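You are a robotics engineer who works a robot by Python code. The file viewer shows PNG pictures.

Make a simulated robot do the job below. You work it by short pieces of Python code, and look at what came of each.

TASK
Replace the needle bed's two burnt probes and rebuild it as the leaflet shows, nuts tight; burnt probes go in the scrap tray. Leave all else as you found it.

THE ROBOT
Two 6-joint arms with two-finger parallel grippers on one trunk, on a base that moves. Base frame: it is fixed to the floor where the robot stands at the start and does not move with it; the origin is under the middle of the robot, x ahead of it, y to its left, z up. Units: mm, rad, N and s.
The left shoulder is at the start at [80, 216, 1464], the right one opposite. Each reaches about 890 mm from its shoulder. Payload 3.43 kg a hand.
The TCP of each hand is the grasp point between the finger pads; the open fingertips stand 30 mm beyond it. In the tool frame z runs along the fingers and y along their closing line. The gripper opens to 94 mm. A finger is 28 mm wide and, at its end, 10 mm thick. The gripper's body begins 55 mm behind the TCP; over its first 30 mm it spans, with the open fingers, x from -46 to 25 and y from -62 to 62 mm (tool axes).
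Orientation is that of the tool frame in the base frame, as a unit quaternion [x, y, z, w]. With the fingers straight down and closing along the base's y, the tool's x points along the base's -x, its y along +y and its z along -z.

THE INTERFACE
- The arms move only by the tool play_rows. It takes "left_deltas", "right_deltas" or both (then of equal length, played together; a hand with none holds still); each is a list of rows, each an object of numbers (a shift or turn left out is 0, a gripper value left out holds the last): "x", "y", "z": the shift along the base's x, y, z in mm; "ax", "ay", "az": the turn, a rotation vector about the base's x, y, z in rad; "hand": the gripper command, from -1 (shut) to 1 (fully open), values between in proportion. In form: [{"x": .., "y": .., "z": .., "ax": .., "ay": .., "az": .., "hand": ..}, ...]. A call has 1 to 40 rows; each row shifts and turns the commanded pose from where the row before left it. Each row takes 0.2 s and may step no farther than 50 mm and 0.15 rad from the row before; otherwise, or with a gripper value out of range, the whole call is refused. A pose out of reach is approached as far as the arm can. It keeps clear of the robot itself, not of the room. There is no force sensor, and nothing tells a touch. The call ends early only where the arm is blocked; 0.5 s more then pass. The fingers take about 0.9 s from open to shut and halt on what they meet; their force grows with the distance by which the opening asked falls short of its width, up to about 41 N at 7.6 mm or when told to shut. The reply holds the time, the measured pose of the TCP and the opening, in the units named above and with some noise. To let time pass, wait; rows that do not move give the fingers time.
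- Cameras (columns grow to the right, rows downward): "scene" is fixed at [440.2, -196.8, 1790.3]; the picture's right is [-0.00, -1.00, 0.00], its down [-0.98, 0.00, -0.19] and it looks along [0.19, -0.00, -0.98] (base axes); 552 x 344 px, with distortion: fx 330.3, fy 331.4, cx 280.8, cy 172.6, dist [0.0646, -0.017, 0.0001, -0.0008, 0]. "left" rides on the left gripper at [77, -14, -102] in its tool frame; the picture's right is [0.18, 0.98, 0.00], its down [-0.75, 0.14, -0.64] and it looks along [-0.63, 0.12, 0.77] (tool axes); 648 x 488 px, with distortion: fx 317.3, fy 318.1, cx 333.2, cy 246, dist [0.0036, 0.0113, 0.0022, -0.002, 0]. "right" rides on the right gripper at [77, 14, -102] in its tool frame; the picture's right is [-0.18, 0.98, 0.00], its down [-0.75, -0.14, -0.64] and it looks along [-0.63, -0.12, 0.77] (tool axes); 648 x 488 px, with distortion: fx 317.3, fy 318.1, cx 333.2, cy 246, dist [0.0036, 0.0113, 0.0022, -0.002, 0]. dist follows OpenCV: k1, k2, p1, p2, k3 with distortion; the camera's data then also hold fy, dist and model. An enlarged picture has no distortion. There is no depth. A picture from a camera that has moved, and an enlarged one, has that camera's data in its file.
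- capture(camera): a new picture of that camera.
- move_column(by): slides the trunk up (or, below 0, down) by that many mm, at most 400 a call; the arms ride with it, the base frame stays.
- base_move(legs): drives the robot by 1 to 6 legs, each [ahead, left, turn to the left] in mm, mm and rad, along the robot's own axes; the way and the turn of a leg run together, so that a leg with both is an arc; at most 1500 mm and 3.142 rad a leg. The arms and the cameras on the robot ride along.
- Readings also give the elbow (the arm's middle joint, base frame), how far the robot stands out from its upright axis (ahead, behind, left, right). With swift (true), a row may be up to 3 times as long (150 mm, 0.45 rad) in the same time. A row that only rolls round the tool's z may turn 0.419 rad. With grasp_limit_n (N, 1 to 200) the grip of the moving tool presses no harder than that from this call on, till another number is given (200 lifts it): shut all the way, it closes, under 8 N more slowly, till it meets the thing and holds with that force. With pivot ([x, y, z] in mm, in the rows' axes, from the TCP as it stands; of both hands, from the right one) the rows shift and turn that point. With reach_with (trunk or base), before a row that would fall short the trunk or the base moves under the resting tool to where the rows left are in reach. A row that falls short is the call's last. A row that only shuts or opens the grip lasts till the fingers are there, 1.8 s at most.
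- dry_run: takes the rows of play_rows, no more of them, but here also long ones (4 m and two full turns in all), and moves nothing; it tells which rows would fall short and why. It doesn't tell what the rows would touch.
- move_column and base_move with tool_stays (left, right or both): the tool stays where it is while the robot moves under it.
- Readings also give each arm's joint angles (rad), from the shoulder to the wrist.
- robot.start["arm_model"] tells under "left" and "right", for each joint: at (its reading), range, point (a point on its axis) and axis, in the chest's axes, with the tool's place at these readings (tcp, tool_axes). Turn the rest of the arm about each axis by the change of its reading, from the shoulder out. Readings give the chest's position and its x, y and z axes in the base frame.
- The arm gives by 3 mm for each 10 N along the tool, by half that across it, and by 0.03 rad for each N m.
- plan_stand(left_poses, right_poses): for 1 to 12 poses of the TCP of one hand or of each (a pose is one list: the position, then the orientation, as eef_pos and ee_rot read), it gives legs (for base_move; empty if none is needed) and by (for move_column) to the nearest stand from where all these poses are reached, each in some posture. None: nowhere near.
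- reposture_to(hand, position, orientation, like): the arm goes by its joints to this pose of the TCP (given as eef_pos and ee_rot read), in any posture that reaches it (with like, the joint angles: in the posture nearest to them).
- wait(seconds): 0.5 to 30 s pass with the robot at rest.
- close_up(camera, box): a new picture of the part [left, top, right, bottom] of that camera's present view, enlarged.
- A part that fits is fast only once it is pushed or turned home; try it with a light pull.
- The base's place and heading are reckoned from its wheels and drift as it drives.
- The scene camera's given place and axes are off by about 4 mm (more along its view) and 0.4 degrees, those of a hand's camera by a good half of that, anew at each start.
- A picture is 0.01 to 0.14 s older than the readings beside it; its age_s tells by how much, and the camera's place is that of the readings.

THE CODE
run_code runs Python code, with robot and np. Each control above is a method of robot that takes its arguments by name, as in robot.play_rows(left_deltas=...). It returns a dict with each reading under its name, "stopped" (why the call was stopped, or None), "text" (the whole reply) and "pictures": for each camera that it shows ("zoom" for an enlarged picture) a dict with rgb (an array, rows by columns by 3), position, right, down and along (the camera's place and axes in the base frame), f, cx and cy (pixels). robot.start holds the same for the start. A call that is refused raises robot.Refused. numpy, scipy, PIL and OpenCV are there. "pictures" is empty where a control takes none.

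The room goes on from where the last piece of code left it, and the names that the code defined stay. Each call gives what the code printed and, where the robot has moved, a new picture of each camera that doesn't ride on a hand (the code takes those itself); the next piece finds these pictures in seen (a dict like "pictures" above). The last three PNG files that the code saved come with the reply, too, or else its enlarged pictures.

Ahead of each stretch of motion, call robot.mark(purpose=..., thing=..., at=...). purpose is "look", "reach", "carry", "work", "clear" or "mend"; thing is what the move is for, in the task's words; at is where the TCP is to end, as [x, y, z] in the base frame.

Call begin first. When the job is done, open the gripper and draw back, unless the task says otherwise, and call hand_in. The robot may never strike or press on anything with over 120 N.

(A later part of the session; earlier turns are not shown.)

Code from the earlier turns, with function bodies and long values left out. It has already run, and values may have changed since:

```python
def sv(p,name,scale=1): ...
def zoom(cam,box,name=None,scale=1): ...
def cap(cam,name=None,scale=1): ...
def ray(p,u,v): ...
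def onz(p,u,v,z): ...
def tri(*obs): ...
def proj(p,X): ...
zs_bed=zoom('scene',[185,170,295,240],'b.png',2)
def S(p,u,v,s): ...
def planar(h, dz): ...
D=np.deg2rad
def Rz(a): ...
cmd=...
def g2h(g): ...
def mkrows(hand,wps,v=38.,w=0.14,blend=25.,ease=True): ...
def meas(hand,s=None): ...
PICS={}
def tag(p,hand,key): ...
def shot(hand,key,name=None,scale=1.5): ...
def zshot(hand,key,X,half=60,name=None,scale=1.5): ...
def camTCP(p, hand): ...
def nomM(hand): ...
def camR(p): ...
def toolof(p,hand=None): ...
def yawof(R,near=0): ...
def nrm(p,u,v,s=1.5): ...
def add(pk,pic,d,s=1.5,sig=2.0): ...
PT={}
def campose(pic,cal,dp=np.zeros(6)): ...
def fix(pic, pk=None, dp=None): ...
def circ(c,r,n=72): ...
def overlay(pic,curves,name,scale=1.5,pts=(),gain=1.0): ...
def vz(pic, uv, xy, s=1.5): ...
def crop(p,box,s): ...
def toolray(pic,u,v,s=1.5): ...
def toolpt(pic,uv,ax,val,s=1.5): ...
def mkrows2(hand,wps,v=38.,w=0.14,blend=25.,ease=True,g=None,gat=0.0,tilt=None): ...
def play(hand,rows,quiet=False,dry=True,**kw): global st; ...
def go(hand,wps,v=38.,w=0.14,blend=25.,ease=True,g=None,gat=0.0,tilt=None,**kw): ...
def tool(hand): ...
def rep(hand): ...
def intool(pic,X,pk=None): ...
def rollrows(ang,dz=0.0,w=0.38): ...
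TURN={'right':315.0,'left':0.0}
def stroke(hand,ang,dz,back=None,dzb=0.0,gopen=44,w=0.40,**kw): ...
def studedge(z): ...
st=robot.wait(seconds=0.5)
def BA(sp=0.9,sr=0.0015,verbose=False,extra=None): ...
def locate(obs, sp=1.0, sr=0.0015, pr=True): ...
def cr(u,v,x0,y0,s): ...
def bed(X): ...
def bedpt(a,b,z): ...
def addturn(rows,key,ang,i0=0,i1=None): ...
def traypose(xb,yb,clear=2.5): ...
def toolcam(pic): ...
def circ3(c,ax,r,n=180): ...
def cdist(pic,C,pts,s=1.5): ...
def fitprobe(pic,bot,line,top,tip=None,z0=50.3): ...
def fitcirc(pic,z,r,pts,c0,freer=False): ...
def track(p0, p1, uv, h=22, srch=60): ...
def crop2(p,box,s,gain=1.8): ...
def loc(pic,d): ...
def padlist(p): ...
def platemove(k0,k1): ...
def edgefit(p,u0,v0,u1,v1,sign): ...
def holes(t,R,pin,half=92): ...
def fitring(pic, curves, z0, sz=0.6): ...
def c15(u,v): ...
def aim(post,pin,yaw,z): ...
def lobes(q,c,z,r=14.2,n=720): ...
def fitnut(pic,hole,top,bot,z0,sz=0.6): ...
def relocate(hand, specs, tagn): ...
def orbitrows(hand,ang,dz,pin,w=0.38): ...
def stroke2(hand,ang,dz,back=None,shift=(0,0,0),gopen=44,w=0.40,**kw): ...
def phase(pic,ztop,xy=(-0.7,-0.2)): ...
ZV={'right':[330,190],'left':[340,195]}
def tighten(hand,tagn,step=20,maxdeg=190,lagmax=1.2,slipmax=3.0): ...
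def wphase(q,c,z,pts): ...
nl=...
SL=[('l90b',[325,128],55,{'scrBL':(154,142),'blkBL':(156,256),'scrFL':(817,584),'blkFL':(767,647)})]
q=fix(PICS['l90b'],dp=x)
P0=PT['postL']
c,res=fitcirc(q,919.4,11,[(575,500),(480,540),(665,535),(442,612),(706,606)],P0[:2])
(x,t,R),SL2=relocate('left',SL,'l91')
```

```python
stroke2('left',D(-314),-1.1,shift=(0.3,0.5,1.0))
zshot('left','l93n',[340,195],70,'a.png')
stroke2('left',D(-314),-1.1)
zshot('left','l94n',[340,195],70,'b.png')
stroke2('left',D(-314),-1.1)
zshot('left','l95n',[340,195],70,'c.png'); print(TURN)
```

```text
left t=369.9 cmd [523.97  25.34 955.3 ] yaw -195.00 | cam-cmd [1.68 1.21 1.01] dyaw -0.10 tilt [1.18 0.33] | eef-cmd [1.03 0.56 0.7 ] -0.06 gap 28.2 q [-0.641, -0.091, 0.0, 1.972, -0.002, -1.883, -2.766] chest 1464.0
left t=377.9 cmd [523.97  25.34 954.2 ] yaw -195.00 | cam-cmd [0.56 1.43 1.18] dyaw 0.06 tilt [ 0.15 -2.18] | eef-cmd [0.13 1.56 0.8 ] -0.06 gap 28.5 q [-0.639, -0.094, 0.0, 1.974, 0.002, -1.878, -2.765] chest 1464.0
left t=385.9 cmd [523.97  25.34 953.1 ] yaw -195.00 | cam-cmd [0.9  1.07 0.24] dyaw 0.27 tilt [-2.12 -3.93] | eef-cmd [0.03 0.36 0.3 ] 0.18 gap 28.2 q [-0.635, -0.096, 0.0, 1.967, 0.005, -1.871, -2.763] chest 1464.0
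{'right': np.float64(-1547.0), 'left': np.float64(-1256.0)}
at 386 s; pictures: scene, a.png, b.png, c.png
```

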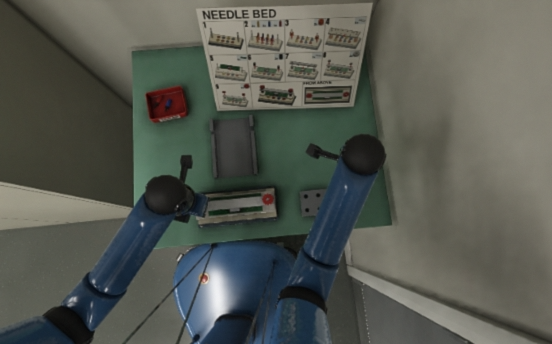

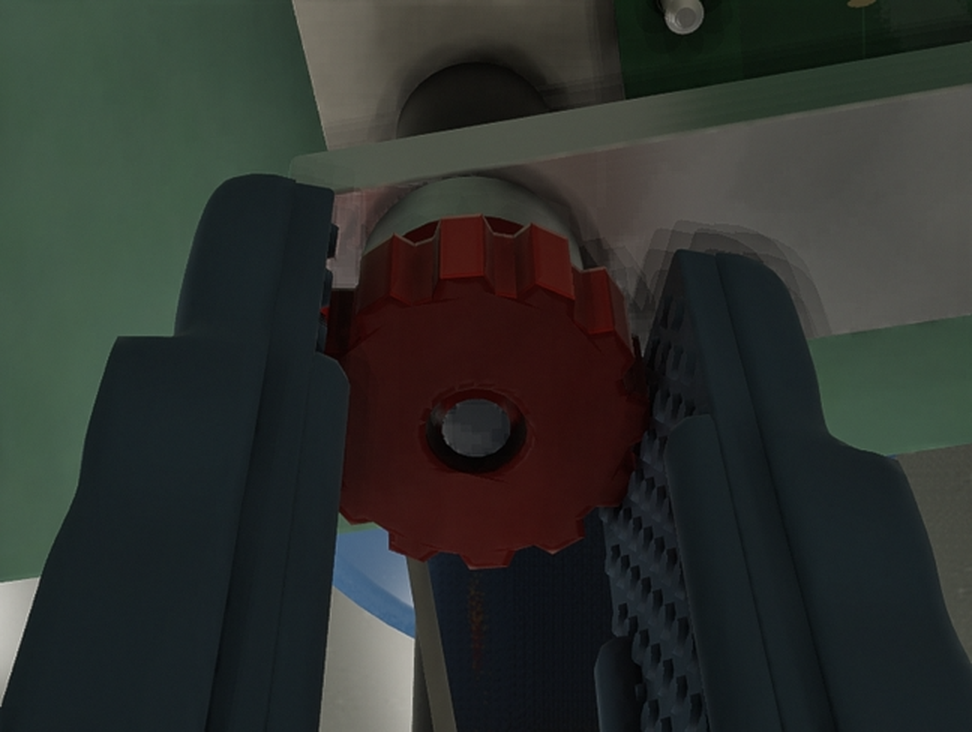

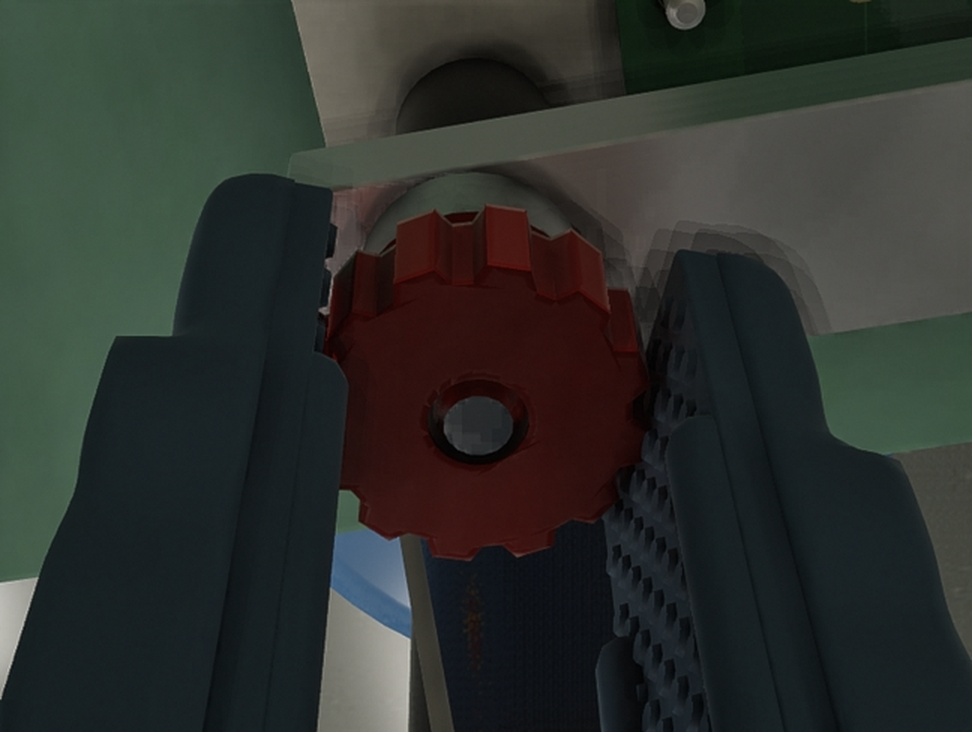

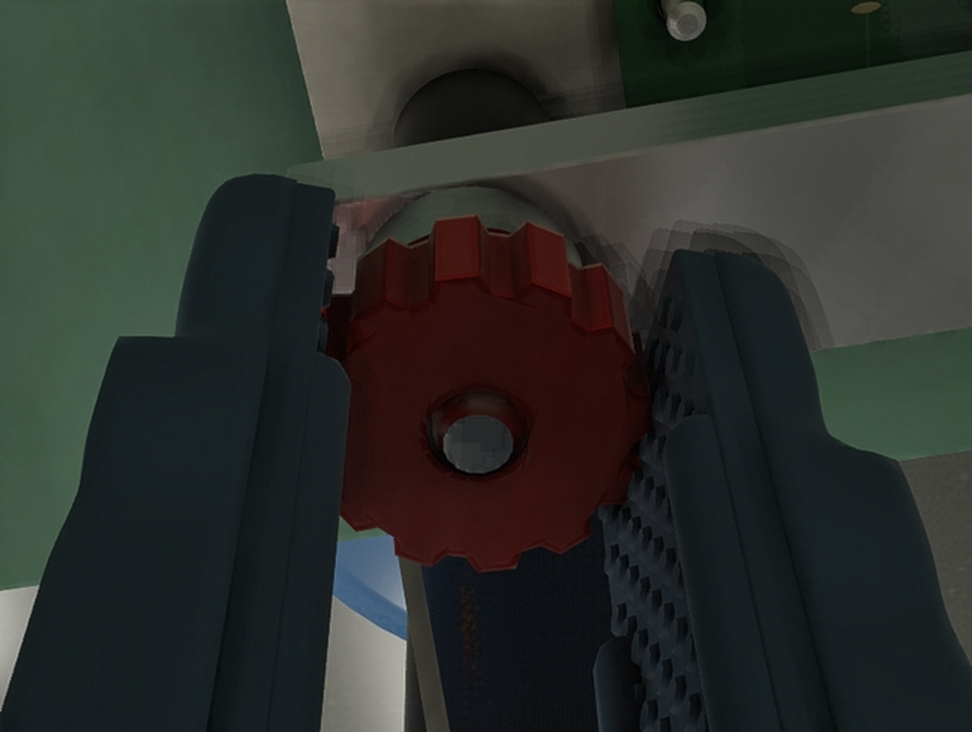

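```python
stroke2('left',D(-175),-0.6,back=D(-300),shift=(0,0,0.6))
def wph(hand,key,name,ztop=18.0,xy=(0,-0.4)):
    p=zshot(hand,key,ZV[hand],70,name); ph=phase(p,ztop,xy); _,y,_=meas(hand); t,y2,R=tool(hand)
    w=(np.rad2deg(y2)-ph[0])%30
    print(TURN[hand],'yaw',round(np.rad2deg(cmd[hand]['yaw']),1),'lag',round(np.rad2deg(y-cmd[hand]['yaw']),2),round(np.rad2deg(y2-cmd[hand]['yaw']),2),ph,'world',round(w,1),'gap',st[hand+'_finger_gap'])
    return ph[0],w
ph0,w0=wph('left','l96_0','a.png')
for i in range(4):
    play('left',rollrows(D(-22),-0.07,0.17),quiet=True); TURN['left']-=22
    ph,w=wph('left','l96_%d'%(i+1),'b.png')
    if abs((ph-ph0+15)%30-15)>5: break
```

```text
left t=392.5 cmd [523.97  25.34 953.1 ] yaw -70.00 | cam-cmd [ 0.54  0.95 -0.34] dyaw 0.26 tilt [ 0.9 -3.3] | eef-cmd [-0.27  0.36  0.7 ] 0.20 gap 28.2 q [-0.637, -0.099, 0.0, 1.972, 0.002, -1.868, -0.581] chest 1464.0
-1431.0 yaw -70.0 lag 0.2 0.26 (11.7, 0.095, np.float64(13.75)) world 8.6 gap 28.2
-1453.0 yaw -92.0 lag 0.38 0.27 (11.2, 0.088, np.float64(13.75)) world 17.1 gap 28.1
-1475.0 yaw -114.0 lag 1.0 1.06 (8.3, 0.087, np.float64(14.0)) world 28.8 gap 28.0
-1497.0 yaw -136.0 lag 1.03 1.09 (29.2, 0.086, np.float64(12.75)) world 15.9 gap 28.8
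at 396 s; pictures: scene, a.png, b.png
```

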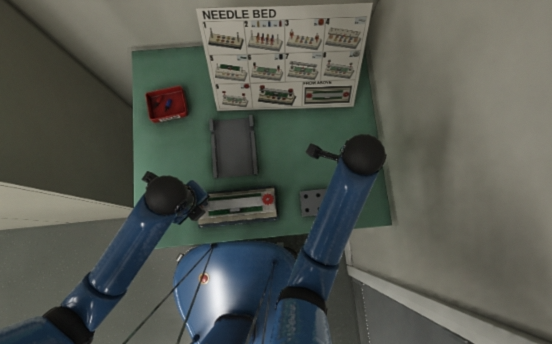

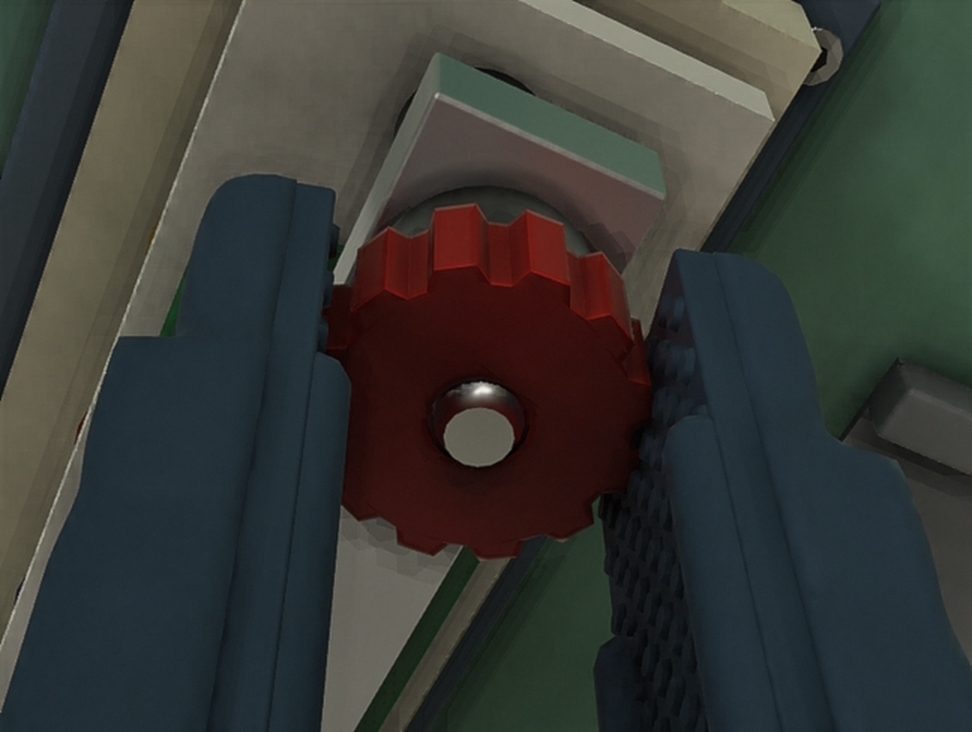

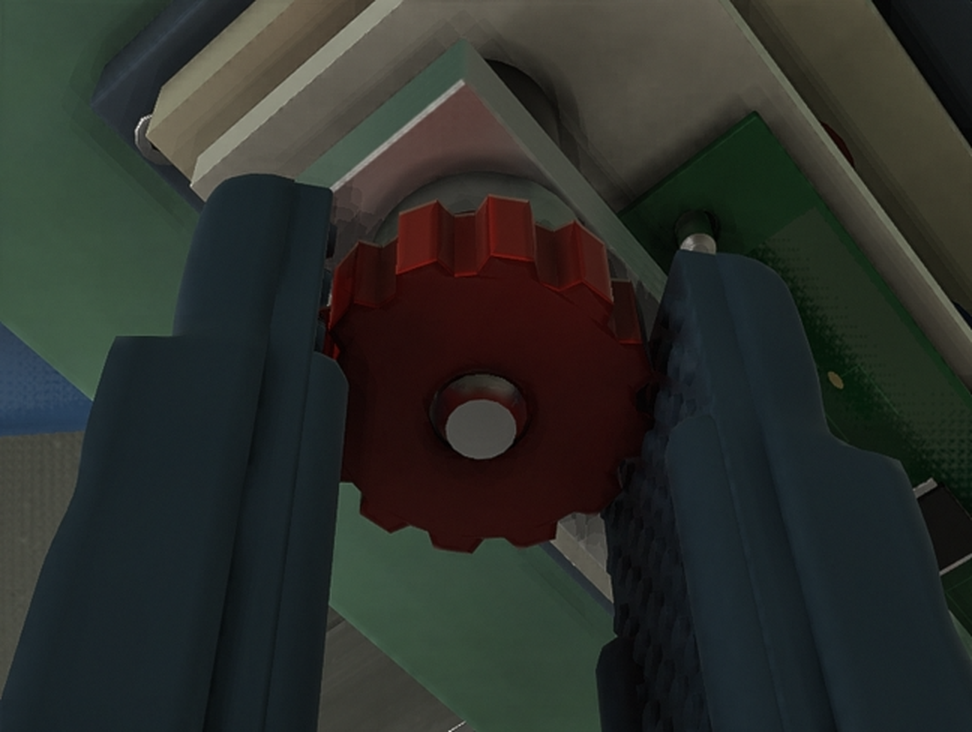

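```python
for i,a in enumerate((19,13)):
    play('left',rollrows(D(-a),0,0.12),quiet=True); TURN['left']-=a
    wph('left','l97_%d'%i,'ab'[i]+'.png',19.3)
```

```text
-1516.0 yaw -155.0 lag 0.65 0.81 (9.7, 0.128, np.float64(14.5)) world 16.1 gap 28.0
-1529.0 yaw -168.0 lag 0.86 0.94 (27.3, 0.121, np.float64(14.0)) world 15.6 gap 28.9
at 398 s; pictures: scene, a.png, b.png
```

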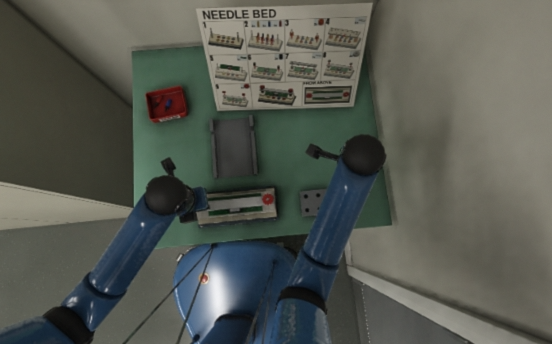

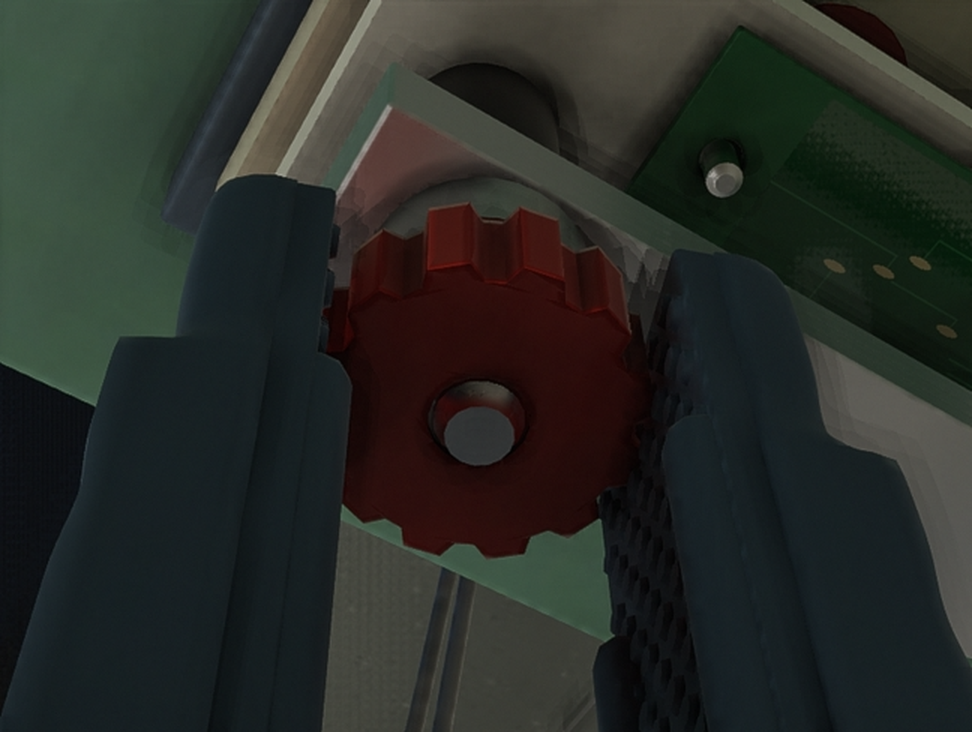

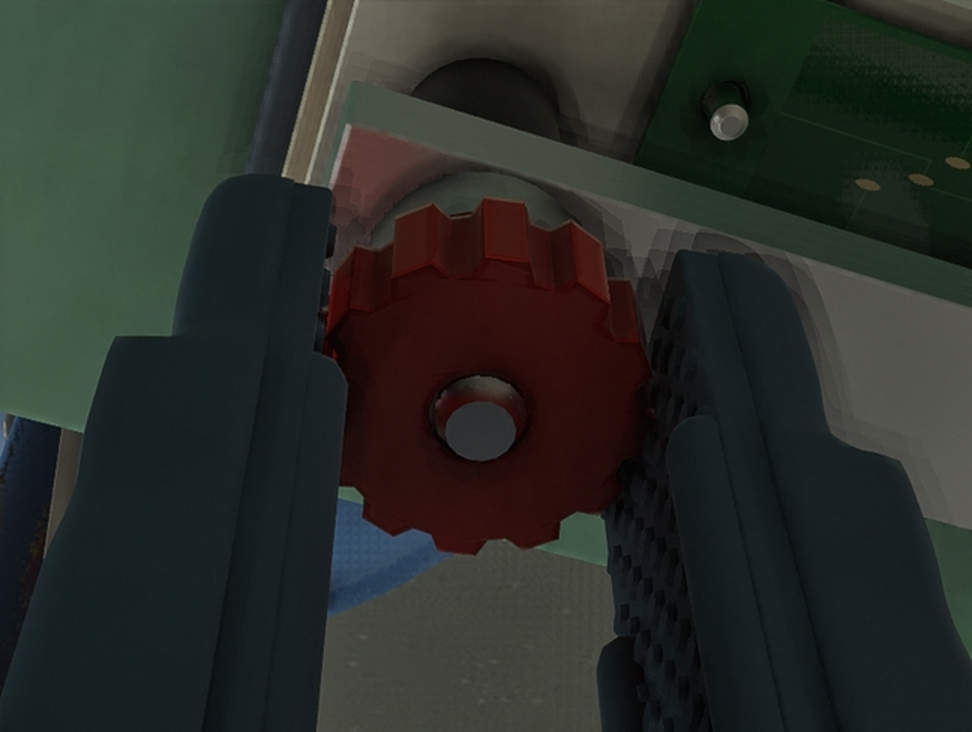

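```python
robot.mark(purpose='clear',thing='left nut',at=[570,215,1000])
play('left',[dict(hand=g2h(50))],quiet=True)
go('left',[dict(p=[524.0,25.3,984],b=14),dict(p=[570,215,1000],yaw=D(-100))])
zoom('scene',[185,170,295,240],'a.png',1.5)
p=shot('left','l98','b.png')
zoom('scene',[130,0,400,255],'c.png',1.7)
```

```text
left t=401.8 cmd [ 570.  215. 1000.] yaw -100.00 | cam-cmd [ 0.52  1.83 -3.55] dyaw 0.17 tilt [ 2.37 -4.46] | eef-cmd [ 0.   1.5 -3.1] 0.02 gap 49.7 q [0.005, -0.113, 0.0, 2.128, 0.007, -2.012, -1.749] chest 1463.5
at 402 s; pictures: scene, a.png, b.png, c.png
```

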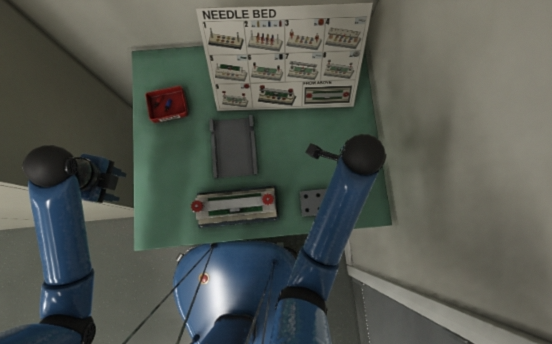

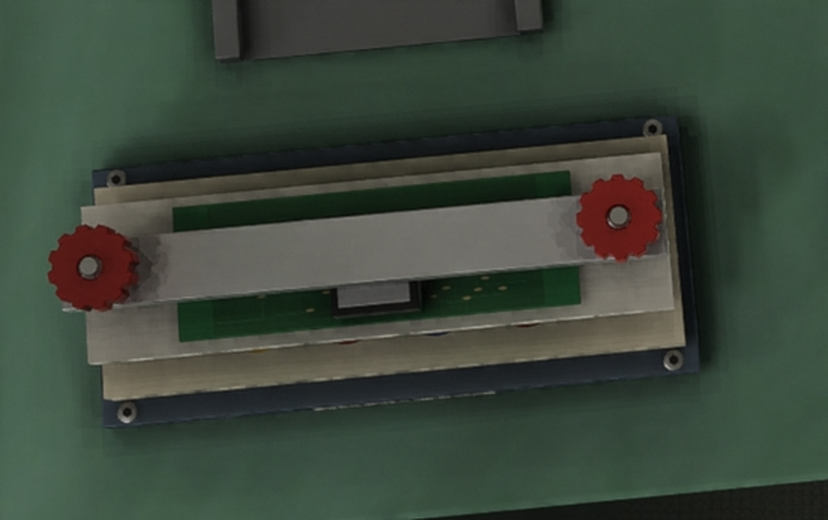

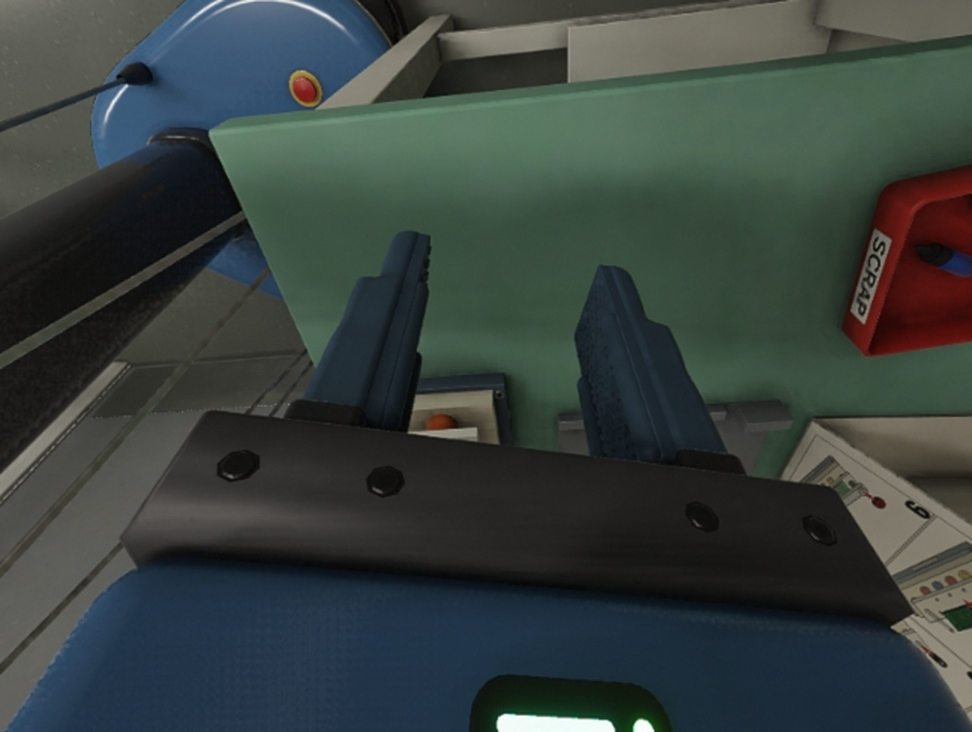

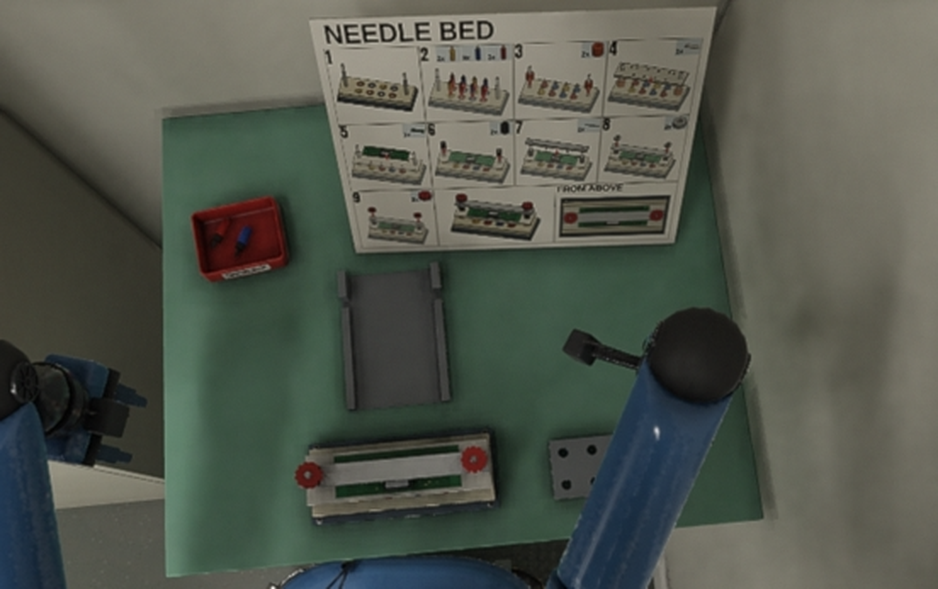

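```python
zoom('scene',[255,74,362,112],'a.png',1.7)
sv(zs_bed,'b.png',1.5)
zoom('scene',[135,80,200,128],'c.png',1.5)
print(st['left_finger_gap'],st['right_finger_gap'])
```

```text
49.7 49.9
at 402 s; pictures: a.png, b.png, c.png
```

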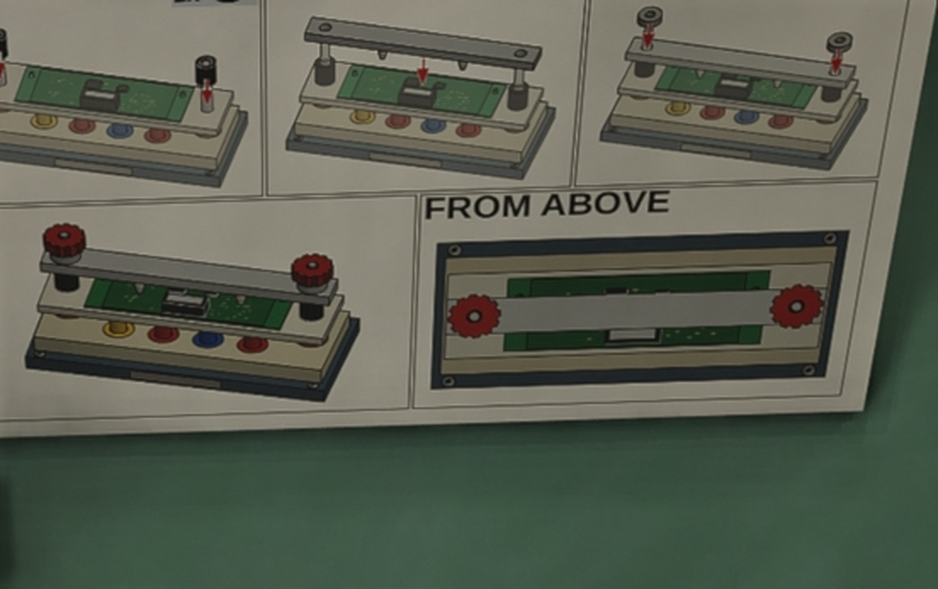

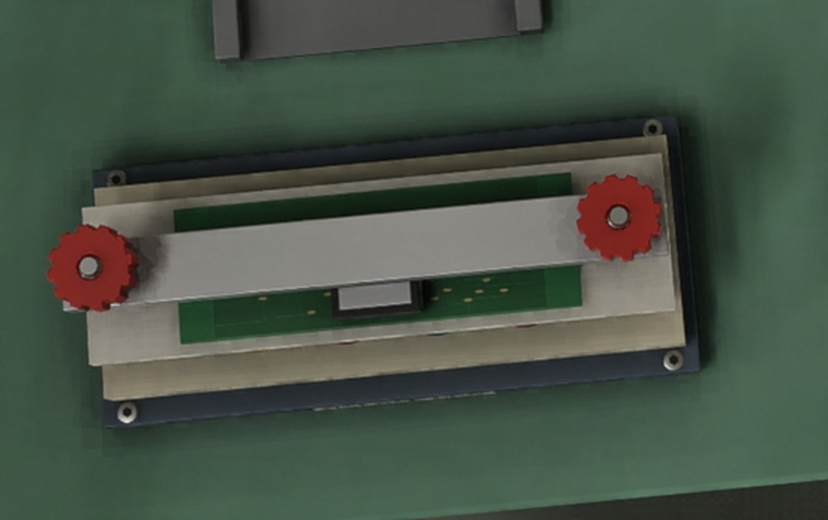

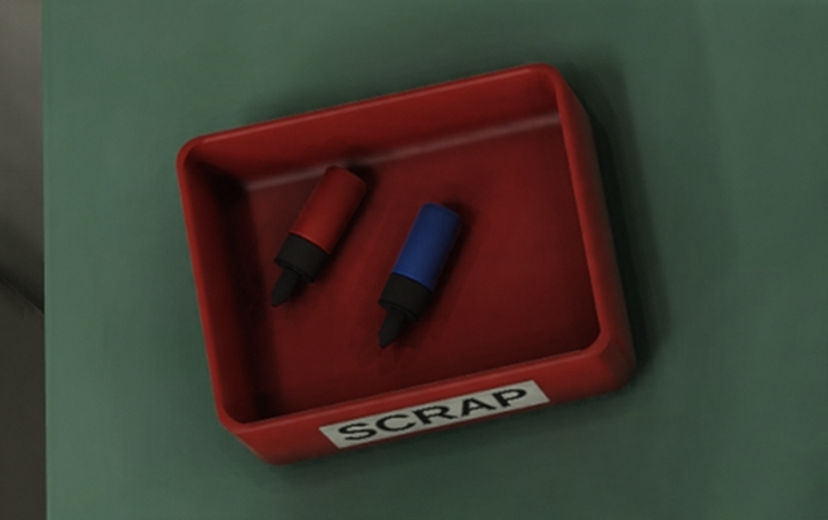

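Request:
hand_in()

```text
Handed in.
```

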